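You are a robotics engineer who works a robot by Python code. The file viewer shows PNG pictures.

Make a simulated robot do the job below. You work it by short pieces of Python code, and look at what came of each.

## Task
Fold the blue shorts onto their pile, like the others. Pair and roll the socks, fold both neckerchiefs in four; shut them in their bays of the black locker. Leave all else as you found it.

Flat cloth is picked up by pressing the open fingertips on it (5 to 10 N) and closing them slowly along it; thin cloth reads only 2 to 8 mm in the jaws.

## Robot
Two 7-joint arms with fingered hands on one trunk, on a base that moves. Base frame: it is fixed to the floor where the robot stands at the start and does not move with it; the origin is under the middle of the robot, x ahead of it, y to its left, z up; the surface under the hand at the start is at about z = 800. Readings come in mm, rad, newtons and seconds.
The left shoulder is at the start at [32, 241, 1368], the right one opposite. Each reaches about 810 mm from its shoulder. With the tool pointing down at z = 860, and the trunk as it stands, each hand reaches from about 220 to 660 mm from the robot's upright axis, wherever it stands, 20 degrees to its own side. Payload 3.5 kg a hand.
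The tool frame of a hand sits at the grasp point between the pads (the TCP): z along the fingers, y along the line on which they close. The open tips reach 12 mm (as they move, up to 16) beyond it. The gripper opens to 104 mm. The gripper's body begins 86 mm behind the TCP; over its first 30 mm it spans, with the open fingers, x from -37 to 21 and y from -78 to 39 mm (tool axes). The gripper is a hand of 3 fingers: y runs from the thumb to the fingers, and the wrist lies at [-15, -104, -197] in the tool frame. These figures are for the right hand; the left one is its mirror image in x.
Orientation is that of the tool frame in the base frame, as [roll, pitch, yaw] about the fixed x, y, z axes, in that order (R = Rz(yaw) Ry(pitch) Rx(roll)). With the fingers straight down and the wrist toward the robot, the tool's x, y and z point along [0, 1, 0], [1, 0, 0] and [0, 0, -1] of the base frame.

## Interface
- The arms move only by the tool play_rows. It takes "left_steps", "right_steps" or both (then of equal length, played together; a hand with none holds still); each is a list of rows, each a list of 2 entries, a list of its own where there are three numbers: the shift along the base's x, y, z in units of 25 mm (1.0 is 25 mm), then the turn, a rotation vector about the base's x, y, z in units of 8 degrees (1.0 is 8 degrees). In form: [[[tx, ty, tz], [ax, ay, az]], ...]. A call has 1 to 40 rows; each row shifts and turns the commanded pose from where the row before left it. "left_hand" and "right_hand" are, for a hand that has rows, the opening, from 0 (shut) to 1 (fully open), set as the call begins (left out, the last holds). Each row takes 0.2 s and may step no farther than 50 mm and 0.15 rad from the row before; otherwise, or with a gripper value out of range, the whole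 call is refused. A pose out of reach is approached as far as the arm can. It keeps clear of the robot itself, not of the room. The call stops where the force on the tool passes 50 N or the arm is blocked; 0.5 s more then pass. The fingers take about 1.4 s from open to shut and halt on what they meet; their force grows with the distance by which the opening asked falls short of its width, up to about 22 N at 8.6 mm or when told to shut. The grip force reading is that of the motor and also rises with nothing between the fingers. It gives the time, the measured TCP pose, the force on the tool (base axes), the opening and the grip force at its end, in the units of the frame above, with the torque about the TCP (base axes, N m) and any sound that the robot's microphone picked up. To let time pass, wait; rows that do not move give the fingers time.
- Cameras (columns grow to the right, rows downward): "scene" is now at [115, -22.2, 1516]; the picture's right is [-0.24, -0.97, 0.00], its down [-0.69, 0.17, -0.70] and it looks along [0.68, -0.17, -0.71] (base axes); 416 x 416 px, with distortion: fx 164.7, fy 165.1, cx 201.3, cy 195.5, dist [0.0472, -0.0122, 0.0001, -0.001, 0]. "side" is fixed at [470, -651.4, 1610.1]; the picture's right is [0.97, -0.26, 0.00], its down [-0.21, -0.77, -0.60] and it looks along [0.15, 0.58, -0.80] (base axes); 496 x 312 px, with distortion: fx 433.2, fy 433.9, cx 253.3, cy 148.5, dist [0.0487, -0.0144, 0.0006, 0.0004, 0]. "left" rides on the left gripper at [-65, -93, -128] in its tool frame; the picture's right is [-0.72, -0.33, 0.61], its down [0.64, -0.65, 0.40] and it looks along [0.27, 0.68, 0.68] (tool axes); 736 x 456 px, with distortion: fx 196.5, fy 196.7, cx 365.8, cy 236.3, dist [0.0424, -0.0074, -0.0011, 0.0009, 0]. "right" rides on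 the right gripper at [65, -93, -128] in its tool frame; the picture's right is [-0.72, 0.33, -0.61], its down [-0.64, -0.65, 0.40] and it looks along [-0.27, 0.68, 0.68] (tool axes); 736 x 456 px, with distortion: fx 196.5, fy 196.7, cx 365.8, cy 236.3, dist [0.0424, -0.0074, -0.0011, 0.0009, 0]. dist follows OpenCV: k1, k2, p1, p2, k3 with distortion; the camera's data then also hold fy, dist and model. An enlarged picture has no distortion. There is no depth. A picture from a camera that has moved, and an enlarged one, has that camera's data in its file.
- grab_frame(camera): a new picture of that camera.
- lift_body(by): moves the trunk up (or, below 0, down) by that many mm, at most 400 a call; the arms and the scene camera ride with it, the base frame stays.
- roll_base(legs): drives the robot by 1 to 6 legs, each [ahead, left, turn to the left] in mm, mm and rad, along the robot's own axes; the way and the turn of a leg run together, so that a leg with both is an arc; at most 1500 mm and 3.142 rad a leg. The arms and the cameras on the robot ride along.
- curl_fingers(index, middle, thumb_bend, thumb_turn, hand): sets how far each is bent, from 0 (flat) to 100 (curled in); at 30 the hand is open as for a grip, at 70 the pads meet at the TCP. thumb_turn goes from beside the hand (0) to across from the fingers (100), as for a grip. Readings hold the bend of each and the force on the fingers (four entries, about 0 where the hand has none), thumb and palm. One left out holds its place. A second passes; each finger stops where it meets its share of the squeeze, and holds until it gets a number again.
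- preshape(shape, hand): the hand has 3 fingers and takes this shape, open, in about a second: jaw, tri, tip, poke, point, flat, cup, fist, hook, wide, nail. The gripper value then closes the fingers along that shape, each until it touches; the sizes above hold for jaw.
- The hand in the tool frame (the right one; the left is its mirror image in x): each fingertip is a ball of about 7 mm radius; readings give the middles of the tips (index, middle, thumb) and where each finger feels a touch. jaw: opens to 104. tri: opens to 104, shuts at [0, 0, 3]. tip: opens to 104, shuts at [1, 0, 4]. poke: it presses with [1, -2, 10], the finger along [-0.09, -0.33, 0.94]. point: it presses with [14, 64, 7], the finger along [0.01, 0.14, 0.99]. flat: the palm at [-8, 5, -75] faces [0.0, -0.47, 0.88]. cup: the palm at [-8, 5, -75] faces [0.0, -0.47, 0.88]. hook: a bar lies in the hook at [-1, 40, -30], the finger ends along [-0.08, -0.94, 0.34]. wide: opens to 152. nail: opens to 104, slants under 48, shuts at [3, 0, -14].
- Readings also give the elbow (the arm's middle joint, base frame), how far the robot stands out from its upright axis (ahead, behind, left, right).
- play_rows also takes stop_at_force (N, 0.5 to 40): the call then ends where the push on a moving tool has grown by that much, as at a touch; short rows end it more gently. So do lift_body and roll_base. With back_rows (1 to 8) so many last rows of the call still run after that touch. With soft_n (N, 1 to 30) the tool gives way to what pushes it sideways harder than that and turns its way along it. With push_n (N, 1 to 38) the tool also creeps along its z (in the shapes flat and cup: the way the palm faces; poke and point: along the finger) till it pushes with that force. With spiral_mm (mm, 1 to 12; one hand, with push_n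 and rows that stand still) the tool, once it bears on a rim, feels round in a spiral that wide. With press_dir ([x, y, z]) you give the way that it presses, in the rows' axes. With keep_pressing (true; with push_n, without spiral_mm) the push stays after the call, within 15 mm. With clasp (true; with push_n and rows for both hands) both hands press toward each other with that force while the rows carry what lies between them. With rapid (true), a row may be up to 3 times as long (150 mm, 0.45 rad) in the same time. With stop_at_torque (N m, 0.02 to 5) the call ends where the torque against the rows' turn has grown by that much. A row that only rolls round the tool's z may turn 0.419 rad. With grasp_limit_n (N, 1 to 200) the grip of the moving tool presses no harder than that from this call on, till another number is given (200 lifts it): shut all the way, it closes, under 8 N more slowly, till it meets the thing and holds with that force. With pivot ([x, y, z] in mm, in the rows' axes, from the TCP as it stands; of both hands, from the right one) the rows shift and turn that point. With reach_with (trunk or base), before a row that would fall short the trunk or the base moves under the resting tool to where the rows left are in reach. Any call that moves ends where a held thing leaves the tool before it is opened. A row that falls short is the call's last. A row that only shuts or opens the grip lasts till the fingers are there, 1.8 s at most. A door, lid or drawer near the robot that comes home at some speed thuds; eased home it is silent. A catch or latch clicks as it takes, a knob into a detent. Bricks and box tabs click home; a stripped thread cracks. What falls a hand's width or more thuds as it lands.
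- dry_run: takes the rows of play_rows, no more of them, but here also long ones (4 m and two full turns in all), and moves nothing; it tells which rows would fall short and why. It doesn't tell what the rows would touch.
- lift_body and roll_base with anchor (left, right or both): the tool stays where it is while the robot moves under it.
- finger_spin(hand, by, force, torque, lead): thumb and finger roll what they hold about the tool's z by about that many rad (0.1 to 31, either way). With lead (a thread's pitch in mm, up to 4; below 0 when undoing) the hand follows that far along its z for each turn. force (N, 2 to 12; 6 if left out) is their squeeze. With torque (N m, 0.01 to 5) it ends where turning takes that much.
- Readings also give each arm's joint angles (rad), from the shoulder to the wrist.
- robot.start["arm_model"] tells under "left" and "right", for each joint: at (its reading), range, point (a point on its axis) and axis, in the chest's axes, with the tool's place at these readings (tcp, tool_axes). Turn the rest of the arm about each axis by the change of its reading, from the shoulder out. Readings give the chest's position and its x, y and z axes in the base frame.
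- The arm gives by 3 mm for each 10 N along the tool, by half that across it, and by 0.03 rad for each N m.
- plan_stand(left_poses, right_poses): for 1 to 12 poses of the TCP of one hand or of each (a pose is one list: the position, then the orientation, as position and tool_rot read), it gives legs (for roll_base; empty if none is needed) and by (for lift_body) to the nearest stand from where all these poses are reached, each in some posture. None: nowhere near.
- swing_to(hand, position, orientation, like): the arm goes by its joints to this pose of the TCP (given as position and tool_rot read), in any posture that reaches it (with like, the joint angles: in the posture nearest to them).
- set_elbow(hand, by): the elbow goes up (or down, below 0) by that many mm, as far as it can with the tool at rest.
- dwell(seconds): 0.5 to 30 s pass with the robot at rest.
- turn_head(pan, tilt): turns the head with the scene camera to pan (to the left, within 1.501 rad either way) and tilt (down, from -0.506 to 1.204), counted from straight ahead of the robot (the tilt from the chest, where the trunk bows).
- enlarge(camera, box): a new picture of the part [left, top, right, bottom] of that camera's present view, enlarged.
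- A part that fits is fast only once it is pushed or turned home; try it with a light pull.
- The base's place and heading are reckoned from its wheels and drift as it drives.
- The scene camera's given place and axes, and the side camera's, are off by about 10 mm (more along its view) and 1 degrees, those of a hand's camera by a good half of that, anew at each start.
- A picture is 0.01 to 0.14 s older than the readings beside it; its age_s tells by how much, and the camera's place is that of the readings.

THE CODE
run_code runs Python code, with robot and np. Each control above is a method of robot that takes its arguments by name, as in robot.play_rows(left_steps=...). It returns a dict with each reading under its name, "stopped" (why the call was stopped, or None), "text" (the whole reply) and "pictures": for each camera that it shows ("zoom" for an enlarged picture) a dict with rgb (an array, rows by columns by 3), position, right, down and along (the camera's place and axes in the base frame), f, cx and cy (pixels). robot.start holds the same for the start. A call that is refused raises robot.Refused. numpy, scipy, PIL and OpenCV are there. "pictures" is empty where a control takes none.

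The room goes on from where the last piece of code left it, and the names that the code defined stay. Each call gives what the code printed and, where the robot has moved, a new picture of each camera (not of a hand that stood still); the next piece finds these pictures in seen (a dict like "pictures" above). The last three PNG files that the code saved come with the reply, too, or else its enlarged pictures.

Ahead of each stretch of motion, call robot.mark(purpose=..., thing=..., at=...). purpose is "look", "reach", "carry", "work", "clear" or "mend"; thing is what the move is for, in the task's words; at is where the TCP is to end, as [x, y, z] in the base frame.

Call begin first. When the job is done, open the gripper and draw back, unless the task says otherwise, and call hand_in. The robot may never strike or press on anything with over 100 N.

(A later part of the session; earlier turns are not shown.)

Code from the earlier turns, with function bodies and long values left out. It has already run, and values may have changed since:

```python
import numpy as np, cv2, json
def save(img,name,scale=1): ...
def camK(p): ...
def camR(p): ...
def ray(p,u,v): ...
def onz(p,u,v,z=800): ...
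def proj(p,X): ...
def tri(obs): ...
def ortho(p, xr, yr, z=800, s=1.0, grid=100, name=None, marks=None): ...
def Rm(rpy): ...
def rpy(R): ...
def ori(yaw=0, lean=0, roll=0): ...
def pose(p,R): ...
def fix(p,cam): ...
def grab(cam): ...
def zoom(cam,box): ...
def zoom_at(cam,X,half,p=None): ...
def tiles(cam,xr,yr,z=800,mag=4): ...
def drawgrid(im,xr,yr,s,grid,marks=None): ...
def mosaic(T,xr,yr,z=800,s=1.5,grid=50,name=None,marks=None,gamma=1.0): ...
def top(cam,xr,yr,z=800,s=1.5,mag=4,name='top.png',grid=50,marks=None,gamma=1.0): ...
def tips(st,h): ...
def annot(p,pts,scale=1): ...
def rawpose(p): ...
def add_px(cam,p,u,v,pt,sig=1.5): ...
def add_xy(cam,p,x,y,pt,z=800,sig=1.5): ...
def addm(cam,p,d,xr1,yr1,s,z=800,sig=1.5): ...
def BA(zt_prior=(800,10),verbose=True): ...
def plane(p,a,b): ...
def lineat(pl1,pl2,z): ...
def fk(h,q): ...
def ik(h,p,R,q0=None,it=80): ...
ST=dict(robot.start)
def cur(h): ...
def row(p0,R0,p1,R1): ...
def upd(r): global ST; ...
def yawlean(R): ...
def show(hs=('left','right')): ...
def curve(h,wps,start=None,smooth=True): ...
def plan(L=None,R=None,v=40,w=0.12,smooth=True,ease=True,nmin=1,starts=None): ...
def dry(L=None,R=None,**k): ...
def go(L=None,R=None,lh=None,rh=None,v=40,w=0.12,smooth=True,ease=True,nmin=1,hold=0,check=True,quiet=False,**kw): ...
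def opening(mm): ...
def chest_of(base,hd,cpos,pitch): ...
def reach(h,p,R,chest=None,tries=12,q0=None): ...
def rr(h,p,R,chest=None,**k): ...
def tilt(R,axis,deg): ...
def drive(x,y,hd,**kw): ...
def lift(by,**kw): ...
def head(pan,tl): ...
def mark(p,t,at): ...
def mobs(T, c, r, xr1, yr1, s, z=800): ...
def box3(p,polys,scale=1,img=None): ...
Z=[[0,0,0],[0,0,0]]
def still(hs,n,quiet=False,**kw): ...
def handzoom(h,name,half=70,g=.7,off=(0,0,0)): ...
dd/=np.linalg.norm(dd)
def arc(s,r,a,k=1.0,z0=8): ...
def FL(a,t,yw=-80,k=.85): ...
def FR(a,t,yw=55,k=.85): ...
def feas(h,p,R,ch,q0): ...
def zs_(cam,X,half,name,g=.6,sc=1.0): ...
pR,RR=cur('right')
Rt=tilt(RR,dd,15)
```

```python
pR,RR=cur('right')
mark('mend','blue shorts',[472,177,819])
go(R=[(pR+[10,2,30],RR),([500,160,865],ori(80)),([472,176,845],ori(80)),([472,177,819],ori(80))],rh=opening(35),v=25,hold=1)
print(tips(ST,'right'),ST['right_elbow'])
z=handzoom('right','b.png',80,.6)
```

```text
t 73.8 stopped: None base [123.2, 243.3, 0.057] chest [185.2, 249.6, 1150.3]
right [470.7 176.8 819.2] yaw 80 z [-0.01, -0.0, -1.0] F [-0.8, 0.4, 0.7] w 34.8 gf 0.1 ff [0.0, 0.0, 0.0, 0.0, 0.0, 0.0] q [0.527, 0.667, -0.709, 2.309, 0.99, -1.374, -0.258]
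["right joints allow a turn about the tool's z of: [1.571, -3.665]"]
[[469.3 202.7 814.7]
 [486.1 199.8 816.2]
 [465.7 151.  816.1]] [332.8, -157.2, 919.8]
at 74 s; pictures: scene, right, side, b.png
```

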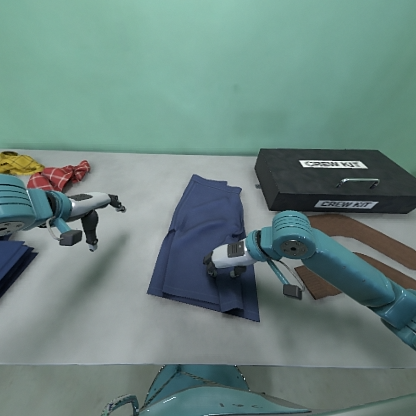

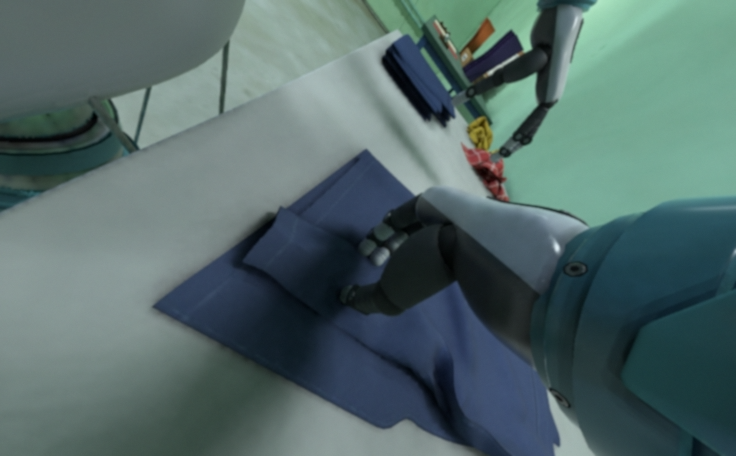

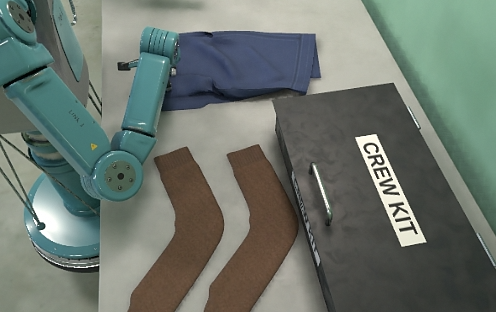

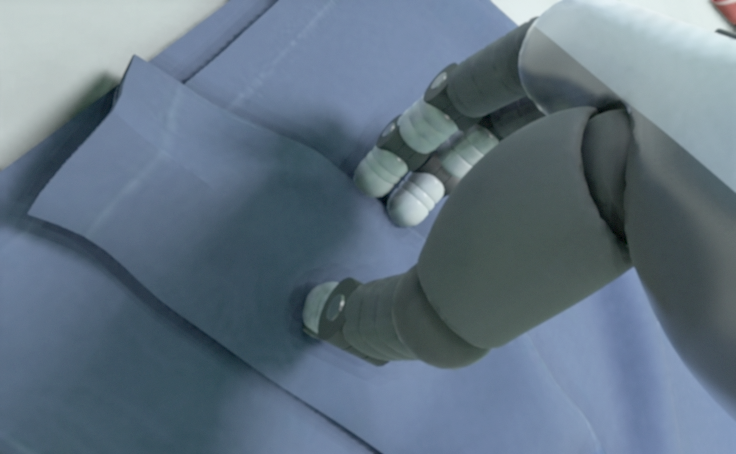

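```python
pR,RR=cur('right')
go(R=[(pR+[0,0,-1],RR)],rh=0,grasp_limit_n=7,ease=False,nmin=6,quiet=True)
still(['right'],2,right_hand=0,grasp_limit_n=200,quiet=True)
mark('mend','blue shorts',[452,75,826])
go(R=[(pR+[0,-4,22],RR),([463,128,878],RR),([455,88,848],tilt(RR,dd,6)),([452,75,826],tilt(RR,dd,10))],v=16)
print(ST['right_elbow'])
z3=zs_('left',[520,120,820],130,'c.png')
T4=top('scene',(330,950),(-50,450),z=810,s=1.4,mag=3,name='a.png',gamma=.6)
```

```text
t 81.4 stopped: None base [123.2, 243.3, 0.057] chest [186.5, 249.4, 1149.2]
right [450.2  76.1 827.2] yaw 80 z [0.0, 0.17, -0.98] F [1.3, 0.2, 0.7] w 0.0 gf 22.0 ff [0.0, 0.1, 0.0, 0.0, 0.0, 0.0] q [0.014, 1.063, -0.201, 2.353, 1.466, -1.016, -0.693]
["right joints allow a turn about the tool's z of: [0.349, -3.665]"]
[237.6, -250.0, 992.3]
at 82 s; pictures: scene, right, side, c.png, a.png
```

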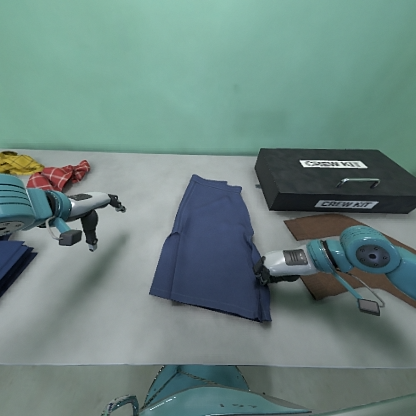

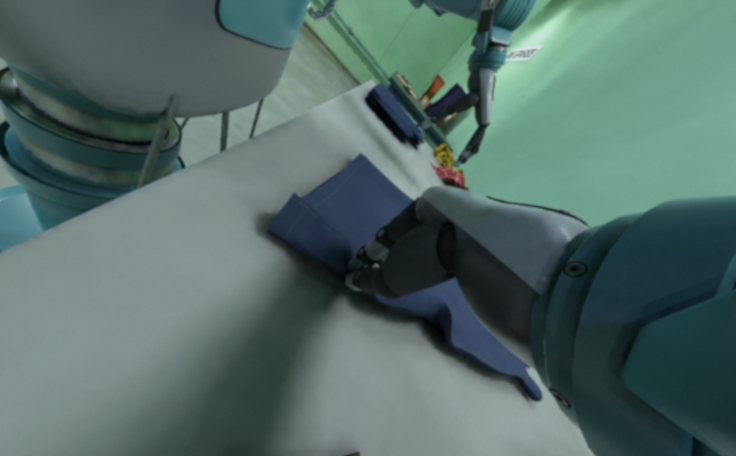

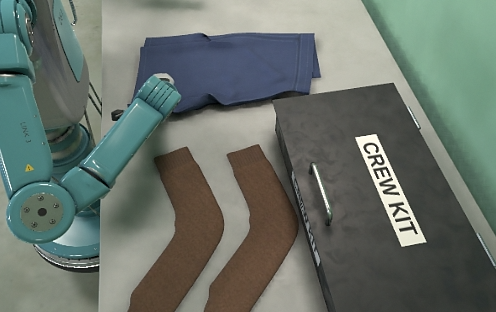

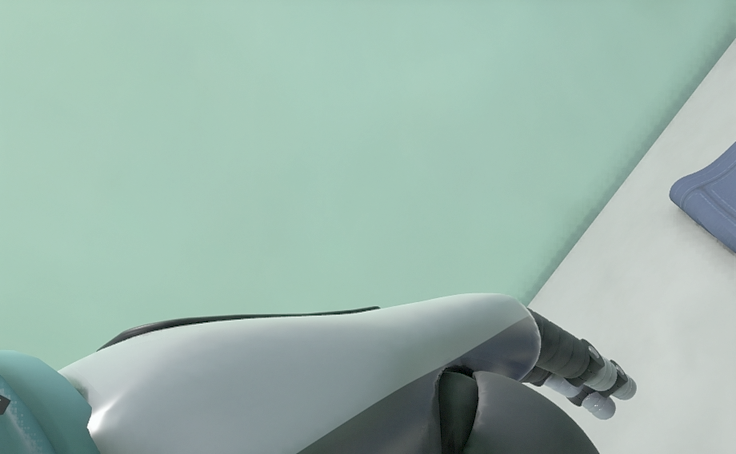

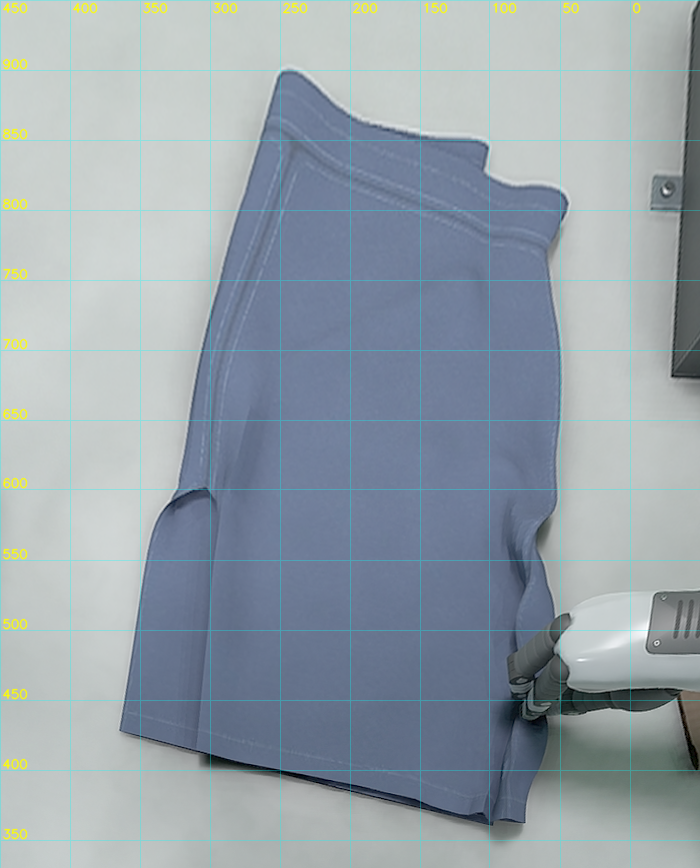

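```python
pR,RR=cur('right')
mark('clear','blue shorts',[540,30,890])
go(R=[(pR+[-3,-14,-5],RR),(pR+[-7,-40,-6],RR)],rh=opening(14),v=10,quiet=True)
mark('reach','blue shorts',[612,303,819])
go(L=[([600,380,890],ori(-14)),([606,318,865],ori(-12))],R=[([455,20,865],ori(60)),([530,25,885],ori(20))],lh=opening(42),rh=opening(70),v=30)
TL4=top('left',(480,720),(200,420),z=812,s=3,mag=3,name='b.png',gamma=.6,grid=20)
T4=top('scene',(330,950),(-50,450),z=810,s=1.4,mag=3,name='a.png',gamma=.6)
```

```text
Traceback (most recent call last):
  File "code45", line 6, in <module>
    go(L=[([600,380,890],ori(-14)),([606,318,865],ori(-12))],R=[([455,20,865],ori(60)),([530,25,885],ori(20))],lh=opening(42),rh=opening(70),v=30)
    ~~^^^^^^^^^^^^^^^^^^^^^^^^^^^^^^^^^^^^^^^^^^^^^^^^^^^^^^^^^^^^^^^^^^^^^^^^^^^^^^^^^^^^^^^^^^^^^^^^^^^^^^^^^^^^^^^^^^^^^^^^^^^^^^^^^^^^^^^^^^^^
  File "code14", line 64, in go
    if 'would fall short' in t or 'refus' in t: raise RuntimeError('not run: '+t)
                                                ^^^^^^^^^^^^^^^^^^^^^^^^^^^^^^^^^
RuntimeError: not run: right hand would fall short: row 5, 6, 7 (row 5: joint 4 at its end (1 is at the shoulder); short by 6.0 mm and 0.105 rad; the last pose is in reach with the trunk moved by 50.0 mm; with reach_with the robot looks for a place from which the rows are in reach)
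left fingertips at the last pose, as now bent (base frame): [[663.0, 300.0, 861.0], [666.0, 317.0, 860.0], [548.0, 331.0, 862.0]]
right fingertips at the last pose, as now bent (base frame): [[543.0, 36.0, 882.0], [550.0, 20.0, 882.0], [518.0, 20.0, 883.0]]
at 84 s; pictures: scene, right, side
```

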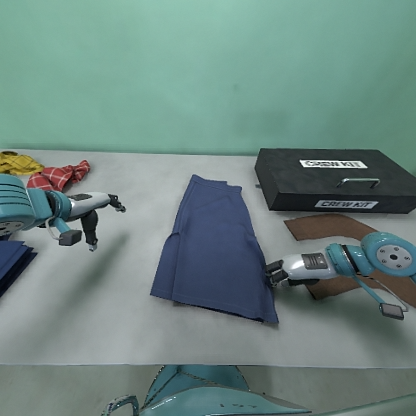

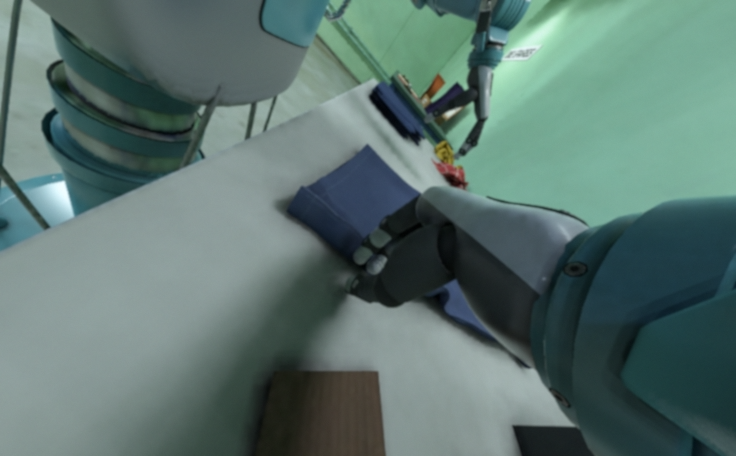

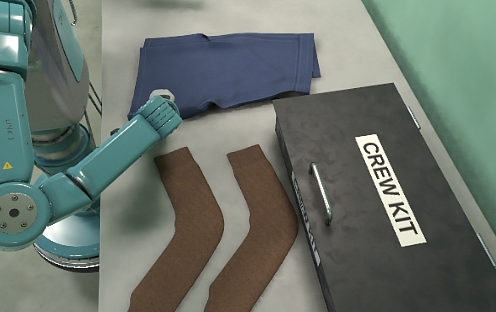

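```python
go(L=[([600,380,890],ori(-14)),([606,318,865],ori(-12))],R=[([490,30,860],ori(65)),([585,40,885],ori(10))],lh=opening(42),rh=opening(70),v=30)
TL4=top('left',(480,720),(200,420),z=812,s=3,mag=3,name='b.png',gamma=.6,grid=20)
T4=top('scene',(330,950),(-50,450),z=810,s=1.4,mag=3,name='a.png',gamma=.6)
TR4=top('right',(330,800),(0,420),z=810,s=1.6,mag=2,name='c.png',gamma=.6,grid=50)
```

```text
t 89.1 stopped: None base [123.2, 243.3, 0.057] chest [186.6, 249.4, 1149.1]
left [607.5 317.8 864.7] yaw -12 z [0.0, 0.0, -1.0] F [-0.1, -0.1, 0.6] w 41.4 gf 0.1 ff [0.0, 0.0, 0.0, 0.1, 0.2, 0.0] q [1.276, 0.49, -1.344, 2.035, 0.593, -1.487, 1.161]
right [586.3  38.8 886.1] yaw 10 z [0.0, 0.0, -1.0] F [0.1, 0.1, -0.4] w 71.5 gf 0.0 ff [0.0, 0.0, 0.1, 0.0, 0.0, 0.1] q [0.562, 0.805, -0.422, 2.365, 0.611, -1.635, 0.716]
["left joints allow a turn about the tool's z of: [3.665, -1.92]", "right joints allow a turn about the tool's z of: [0.524, -4.014]"]
at 89 s; pictures: scene, right, left, side, b.png, a.png, c.png
```

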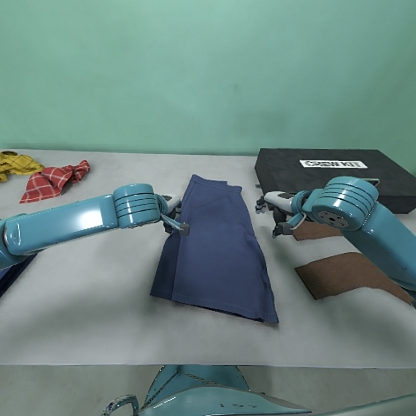

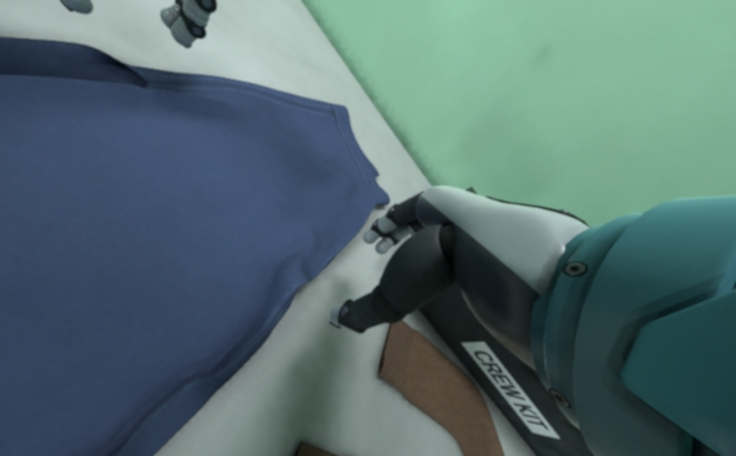

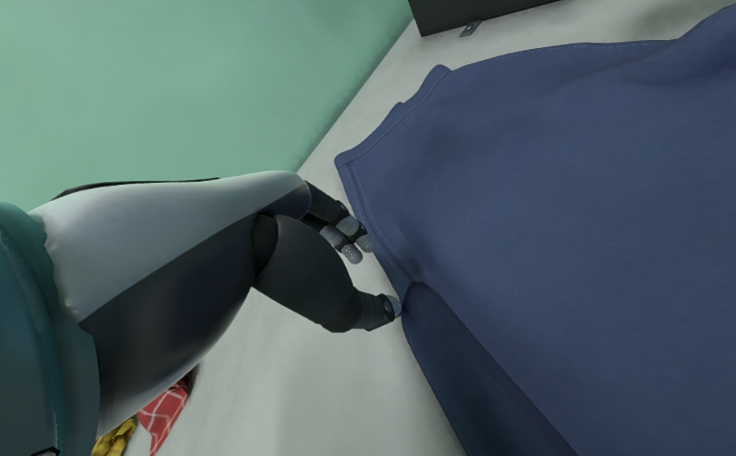

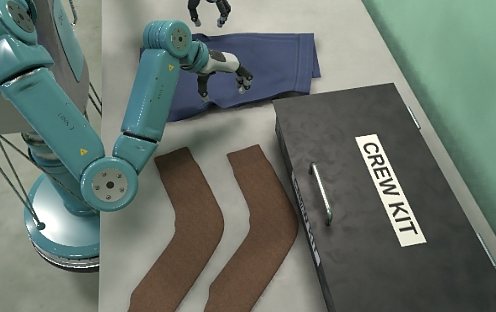

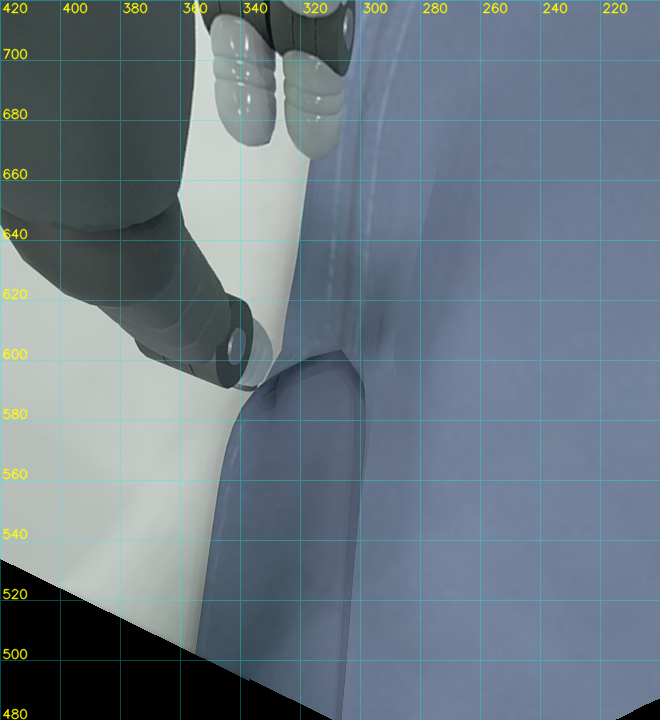

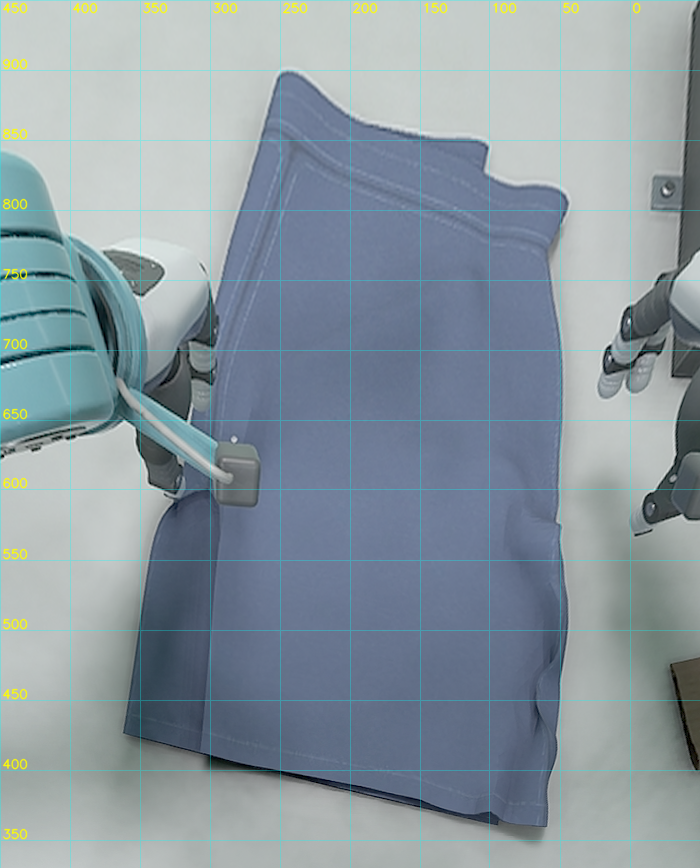

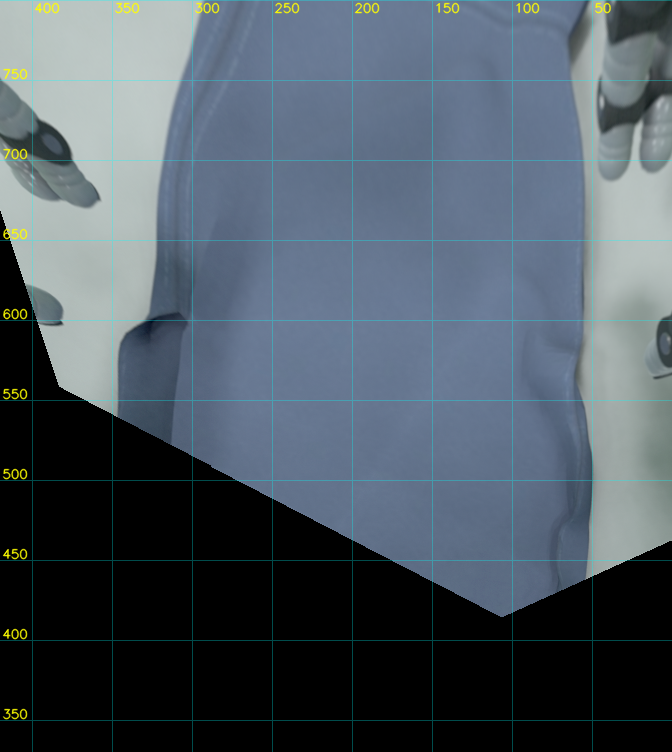

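```python
def pinch(hs,n=7,push=None,**kw):
    a={h+'_hand':0 for h in hs}
    if push: a['push_n']=push
    still(hs,n,quiet=True,grasp_limit_n=7,**a)
    if push: a['push_n']=min(push,5)
    return still(hs,2,grasp_limit_n=200,**a,**kw)
mark('reach','blue shorts',[620,304,818])
go(L=[([618,305,840],ori(-8)),([620,304,818.5],ori(-8))],v=18,hold=1)
print(tips(ST,'left'))
z=handzoom('left','b.png',60,.6)
```

```text
t 90.5 stopped: None base [123.2, 243.2, 0.057] chest [186.4, 248.6, 1149.6]
left [620.2 304.4 819.1] yaw -8 z [0.0, 0.0, -1.0] F [0.0, -1.6, 0.9] w 41.4 gf 0.1 ff [0.0, 0.0, 0.0, 0.0, 0.0, 0.0] q [1.215, 0.414, -1.407, 1.897, 0.48, -1.442, 1.236]
["left joints allow a turn about the tool's z of: [2.967, -2.094]"]
[[646.4 294.3 815.4]
 [649.7 310.6 814.5]
 [591.5 308.7 816.5]]
at 90 s; pictures: scene, left, side, b.png
```

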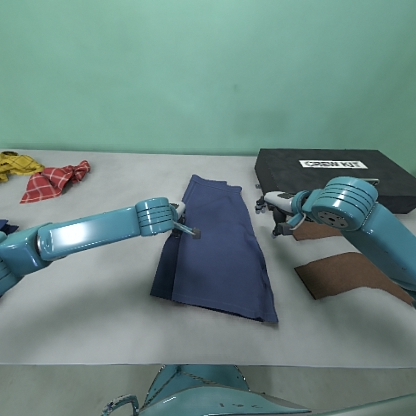

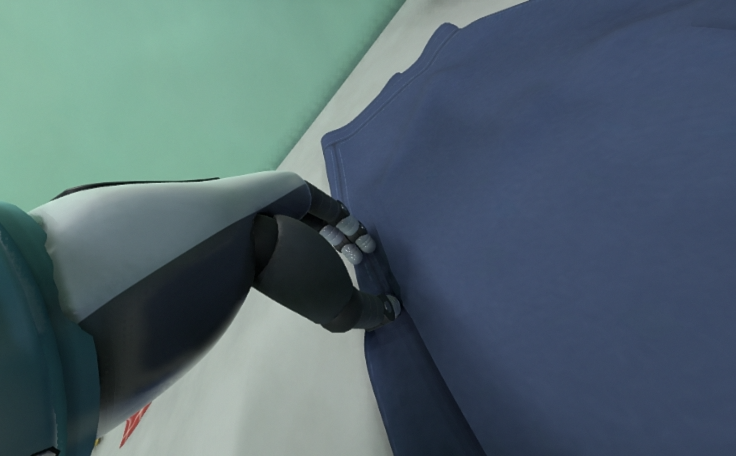

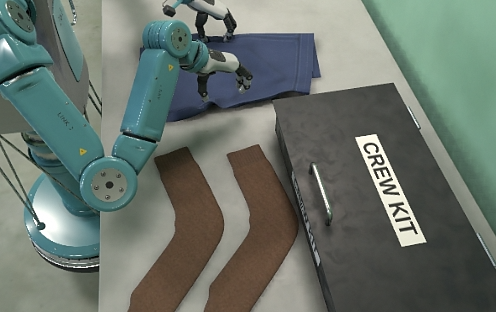

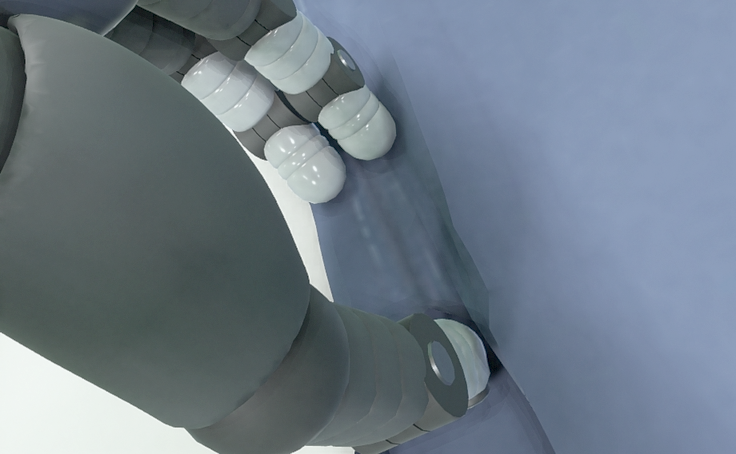

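```python
pL,RL=cur('left')
mark('work','blue shorts',pL+[0,0,-2])
go(L=[(pL+[0,0,-2.2],RL)],ease=False,nmin=1,quiet=True)
pinch(['left'])
print(ST['left_fingertips'])
z=handzoom('left','b.png',60,.6)
go(L=[(pL+[1,6,20],RL),(pL+[5,30,38],RL)],v=12)
z=handzoom('left','c.png',90,.6)
T4=top('scene',(330,950),(-50,450),z=810,s=1.4,mag=3,name='a.png',gamma=.6)
```

```text
t 93.7 stopped: None base [123.2, 243.3, 0.057] chest [186.1, 248.6, 1149.6]
left [620.  304.4 818.6] yaw -8 z [0.0, 0.0, -1.0] F [1.0, 0.2, 6.3] w 0.0 gf 22.0 ff [0.0, 0.0, 0.0, 0.0, 0.0, 0.2] q [1.211, 0.412, -1.407, 1.895, 0.476, -1.44, 1.236]
["left joints allow a turn about the tool's z of: [2.967, -2.094]"]
[[-6.7, 4.1, 5.1], [10.7, 2.8, 3.1], [0.5, -8.5, 4.2]]
t 95.2 stopped: None base [123.2, 243.3, 0.057] chest [186.6, 250.4, 1148.3]
left [624.9 336.1 854.8] yaw -8 z [-0.0, 0.0, -1.0] F [-0.4, -1.2, -1.2] w 0.0 gf 22.5 ff [0.0, 0.1, 0.0, 0.0, 0.0, 0.0] q [1.279, 0.51, -1.356, 1.976, 0.583, -1.461, 1.192]
["left joints allow a turn about the tool's z of: [3.665, -2.094]"]
at 95 s; pictures: scene, left, side, b.png, c.png, a.png
```

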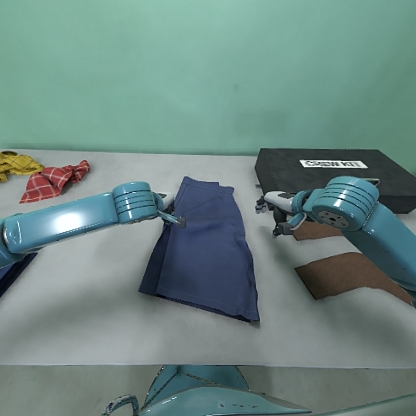

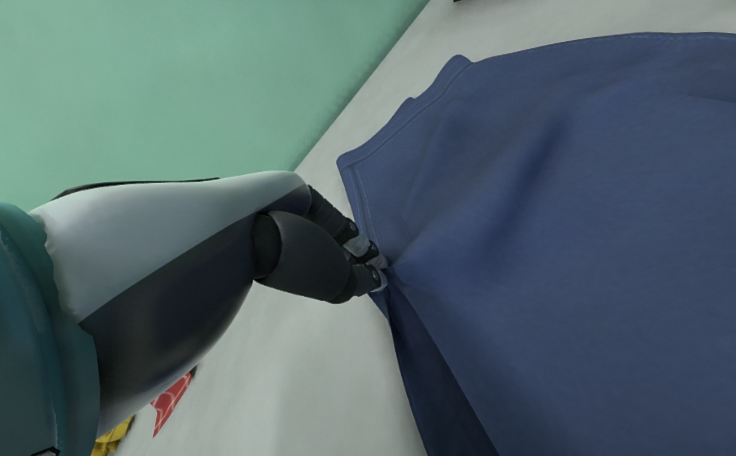

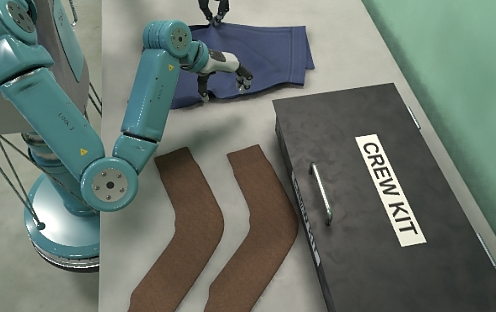

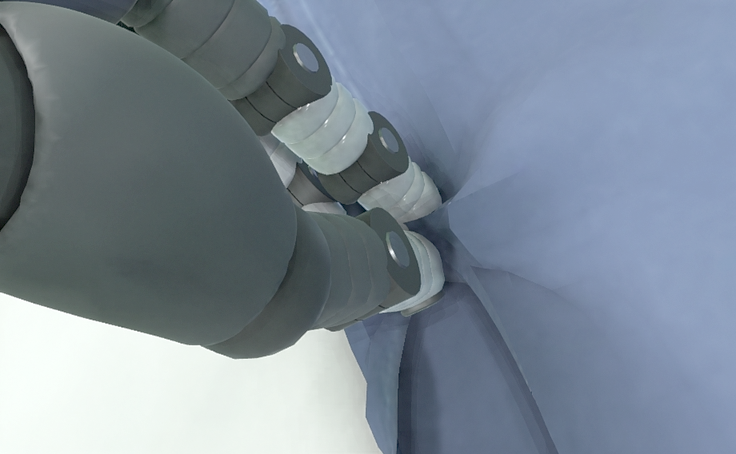

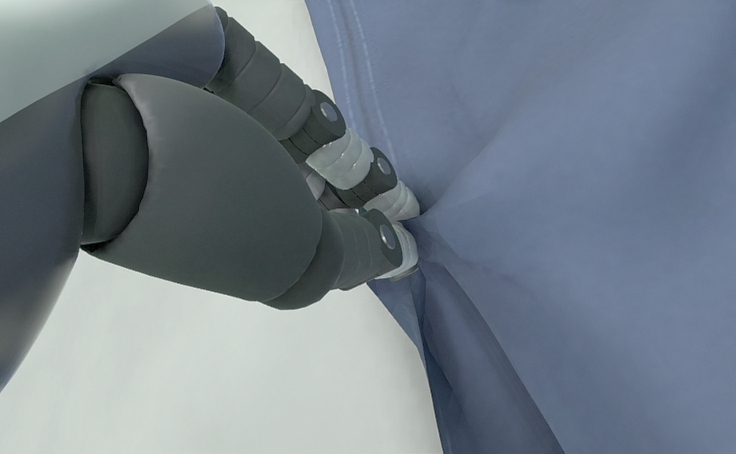

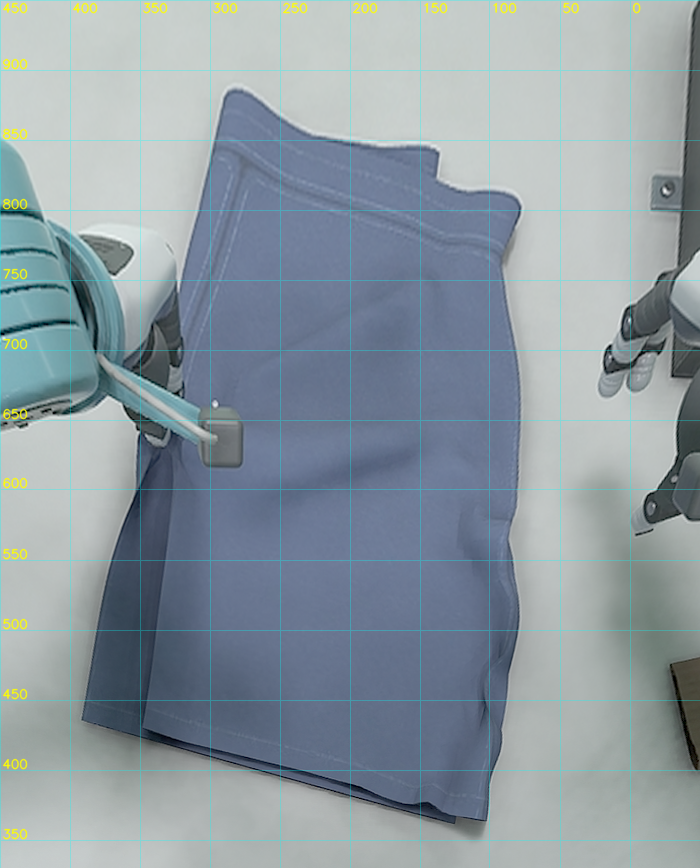

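```python
z1=zs_('left',[605,345,830],42,'a.png',g=.5,sc=1.3)
z2=zs_('right',[620,335,835],45,'b.png',g=.5,sc=1.3)
z3=zs_('side',[600,120,810],55,'c.png',g=.6,sc=2)
```

```text
at 95 s; pictures: a.png, b.png, c.png
```

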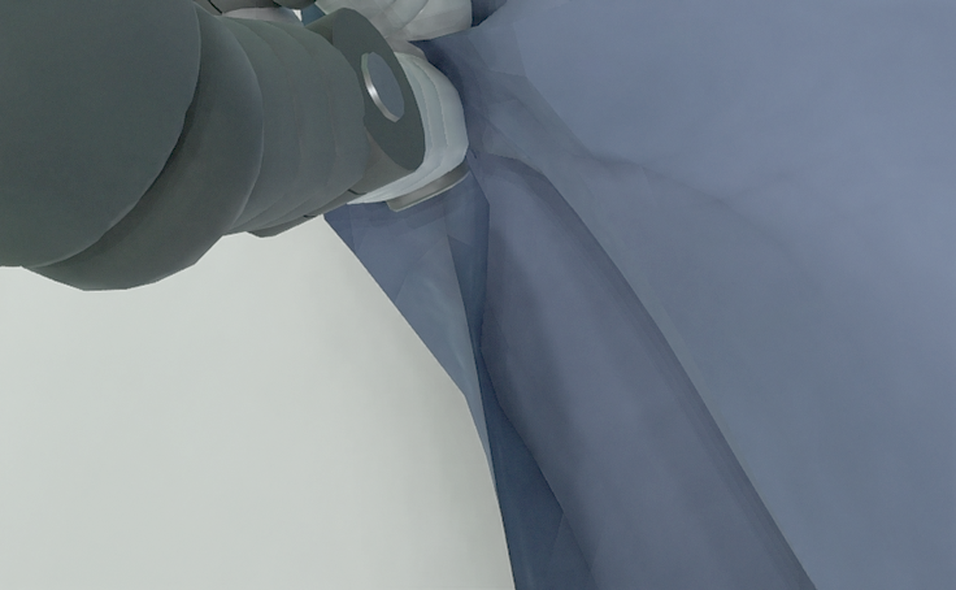

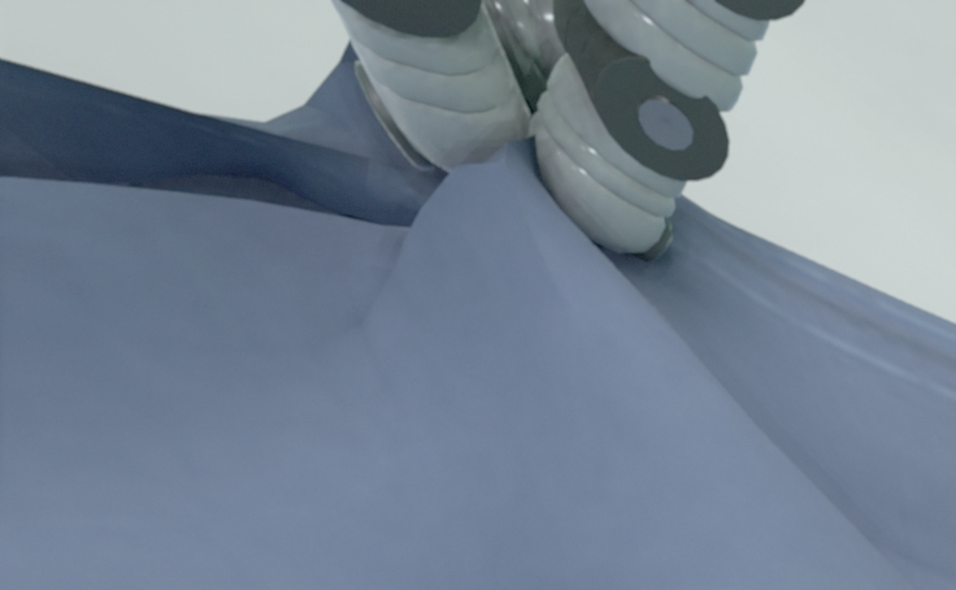

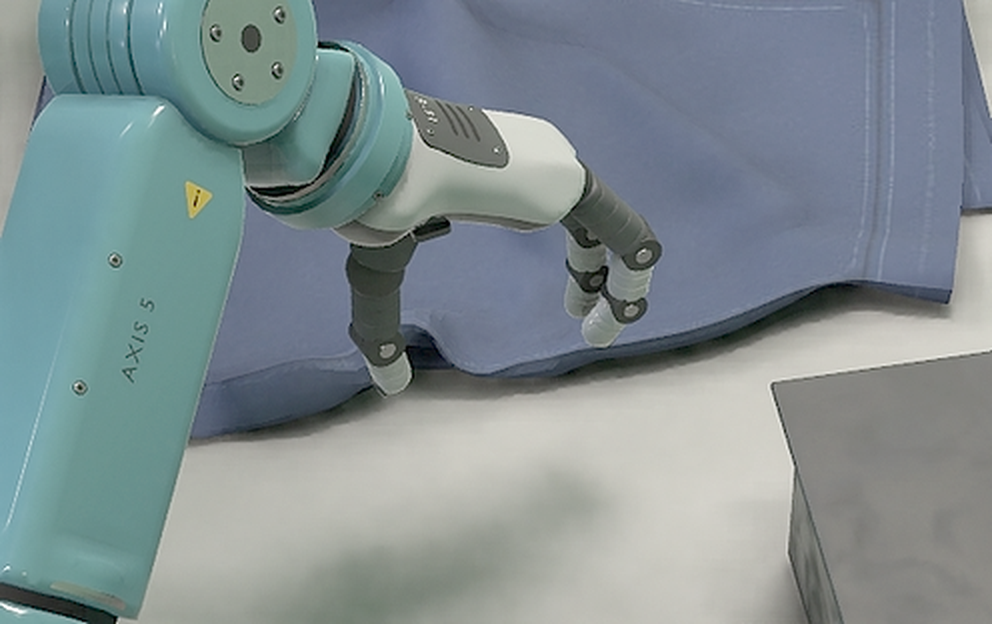

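```python
mark('mend','blue shorts',[592,90,815])
go(R=[([590,70,865],ori(50)),([592,88,840],ori(82))],rh=opening(26),v=25)
TR4=top('right',(480,720),(20,240),z=808,s=3,mag=2.5,name='b.png',gamma=.6,grid=20)
print(tips(ST,'right'))
```

```text
t 98.3 stopped: None base [123.2, 243.3, 0.057] chest [186.7, 250.3, 1148.3]
right [592.6  87.8 838.1] yaw 82 z [-0.0, -0.0, -1.0] F [0.1, 1.0, -0.3] w 26.2 gf 0.1 ff [0.0, 0.0, 0.0, 0.0, 0.0, 0.0] q [0.752, 0.777, -0.593, 1.883, 1.381, -1.367, -0.67]
["right joints allow a turn about the tool's z of: [1.745, -2.793]"]
[[589.4 108.6 833.9]
 [606.1 106.5 834.4]
 [589.4  68.8 834.6]]
at 98 s; pictures: scene, right, side, b.png
```

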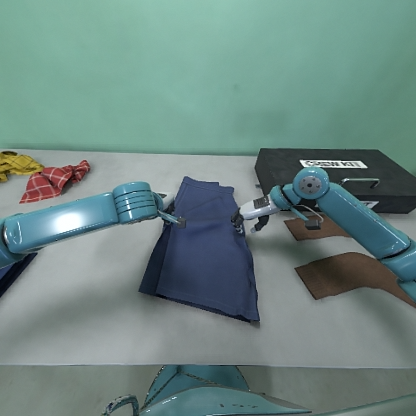

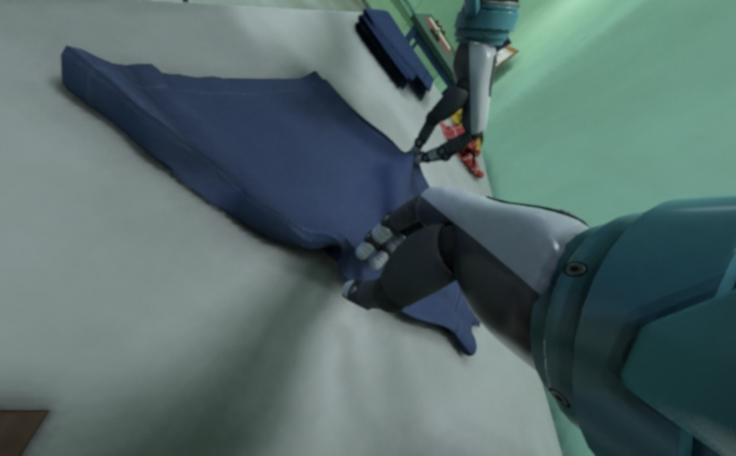

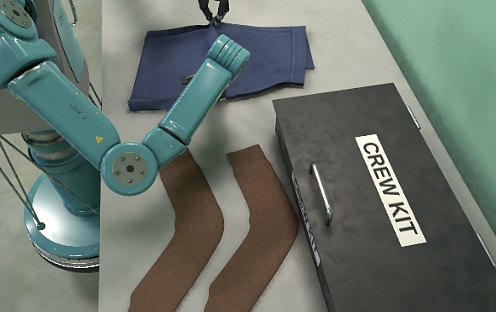

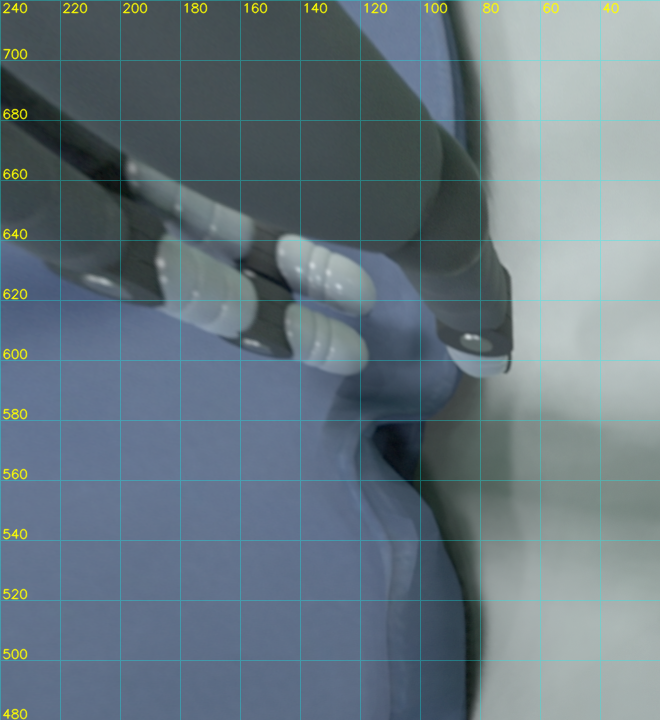

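```python
z2=zs_('right',[570,100,808],42,'b.png',g=.42,sc=1.4)
z3=zs_('side',[570,100,808],26,'c.png',g=.45,sc=2)
```

```text
at 98 s; pictures: b.png, c.png
```

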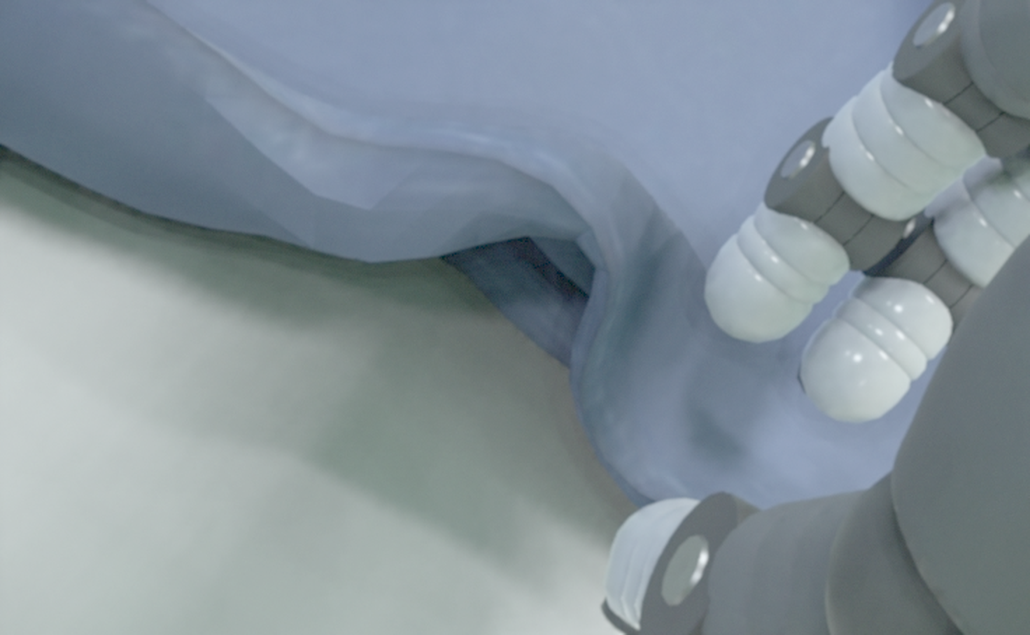

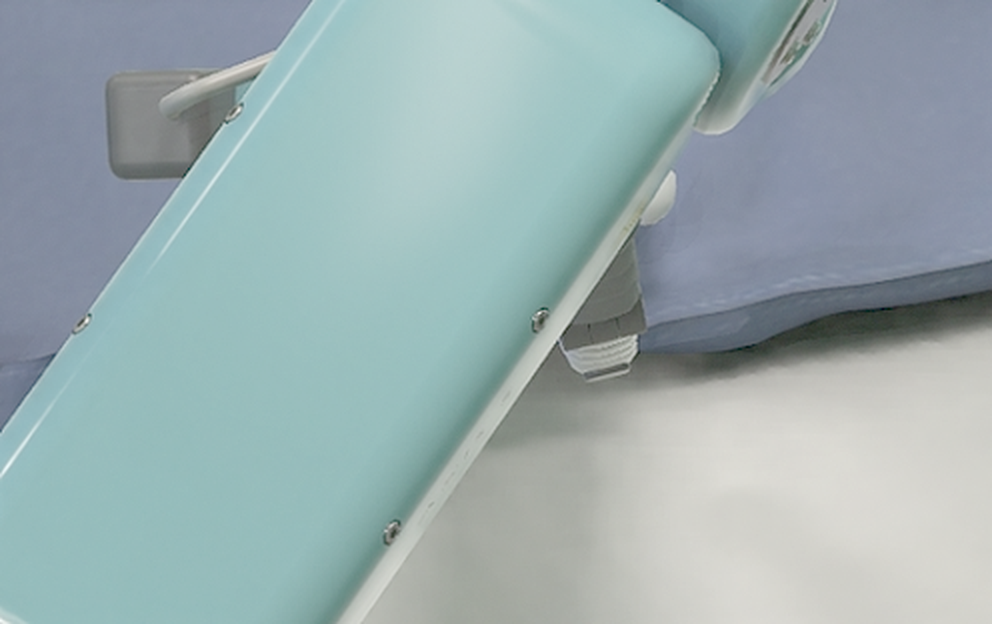

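```python
mark('reach','blue shorts',[590,114,814])
go(R=[([590,112,835],ori(82)),([590,114,815],ori(82))],rh=opening(48),v=12,quiet=True)
still(['right'],4,push_n=6)
print(tips(ST,'right'))
pR,RR=cur('right')
mark('work','blue shorts',pR+[3,20,0])
r=upd(robot.play_rows(right_steps=[[[0.015,0.1,0],[0,0,0]]]*8+[Z],right_hand=0,grasp_limit_n=7,push_n=6))
still(['right'],2,right_hand=0,grasp_limit_n=200,push_n=4)
print(ST['right_fingertips'])
z2=zs_('right',cur('right')[0],60,'b.png',g=.45,sc=1.2)
```

```text
t 101.2 stopped: None base [123.2, 243.3, 0.057] chest [186.1, 250.4, 1148.3]
right [589.5 115.2 815.6] yaw 82 z [0.0, 0.01, -1.0] F [-1.2, -0.4, 6.6] w 46.6 gf 0.0 ff [0.0, 0.0, 0.0, 0.0, 0.0, 0.0] q [0.737, 0.71, -0.648, 1.861, 1.307, -1.323, -0.665]
["right joints allow a turn about the tool's z of: [2.269, -2.793]"]
[[587.5 146.2 810.8]
 [604.4 144.5 811.3]
 [584.4  84.  812.6]]
t 104.2 stopped: None base [123.2, 243.3, 0.057] chest [186.4, 250.5, 1148.3]
right [592.7 134.2 815.4] yaw 82 z [0.0, 0.0, -1.0] F [0.0, 0.6, 5.3] w 0.1 gf 21.9 ff [0.0, 0.0, 0.0, 0.1, 0.0, 0.0] q [0.77, 0.656, -0.679, 1.847, 1.265, -1.333, -0.623]
["right joints allow a turn about the tool's z of: [2.269, -2.793]"]
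[[5.3, 2.3, 3.8], [-11.0, 3.9, 4.4], [0.8, -12.4, 2.9]]
at 104 s; pictures: scene, right, side, b.png
```

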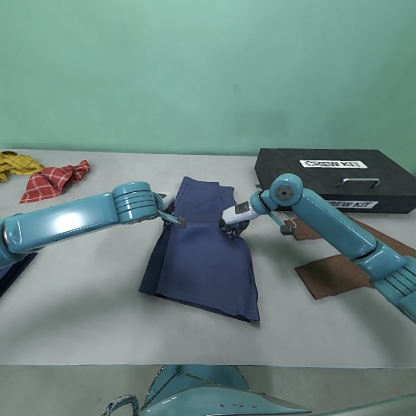

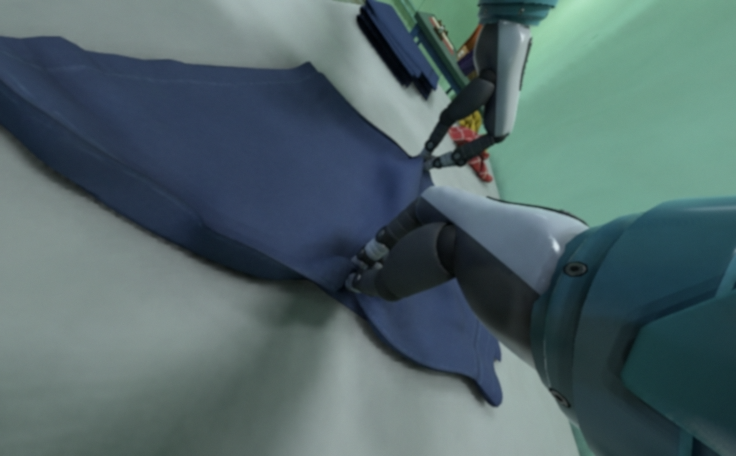

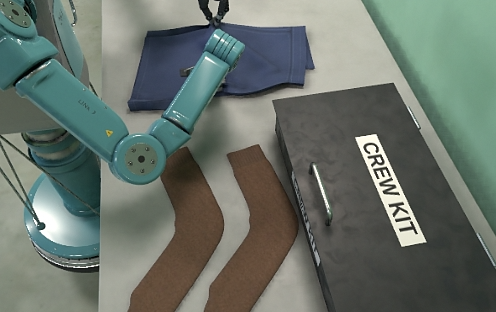

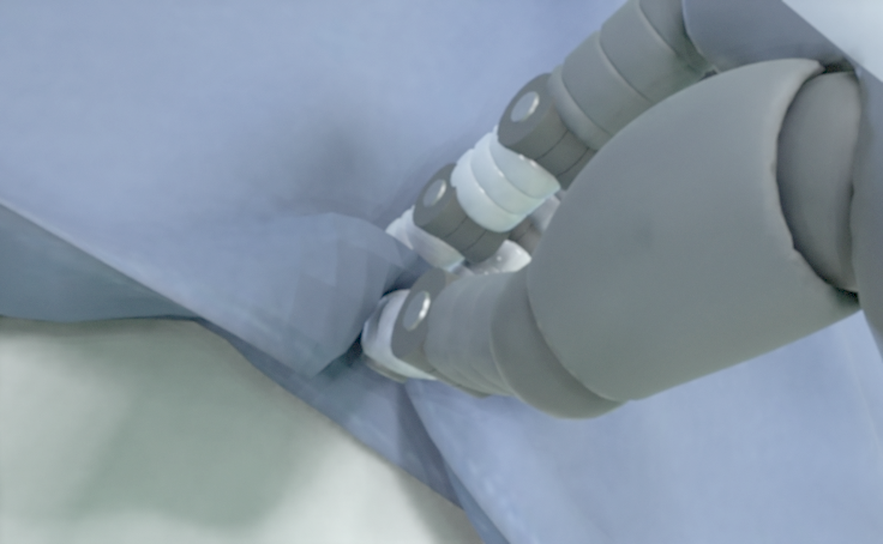

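```python
pR,RR=cur('right');ax=np.array([np.cos(np.radians(-8)),np.sin(np.radians(-8)),0])
Rt=tilt(ori(82),ax,4.5)
mark('mend','blue shorts',[588,122,815])
go(R=[(pR+[-2,-12,1.5],RR)],rh=opening(24),ease=False,nmin=4,quiet=True)
go(R=[([589,121,828],Rt),([588,120,826],Rt)],rh=opening(60),ease=False,nmin=4,quiet=True)
TR4=top('right',(500,700),(40,220),z=806,s=3,mag=2.5,name='b.png',gamma=.5,grid=20,marks=tips(ST,'right'))
print(tips(ST,'right'))
```

```text
[[588.2 156.7 824.5]
 [605.  154.4 823.9]
 [584.8  83.2 819.4]]
at 107 s; pictures: scene, right, side, b.png
```

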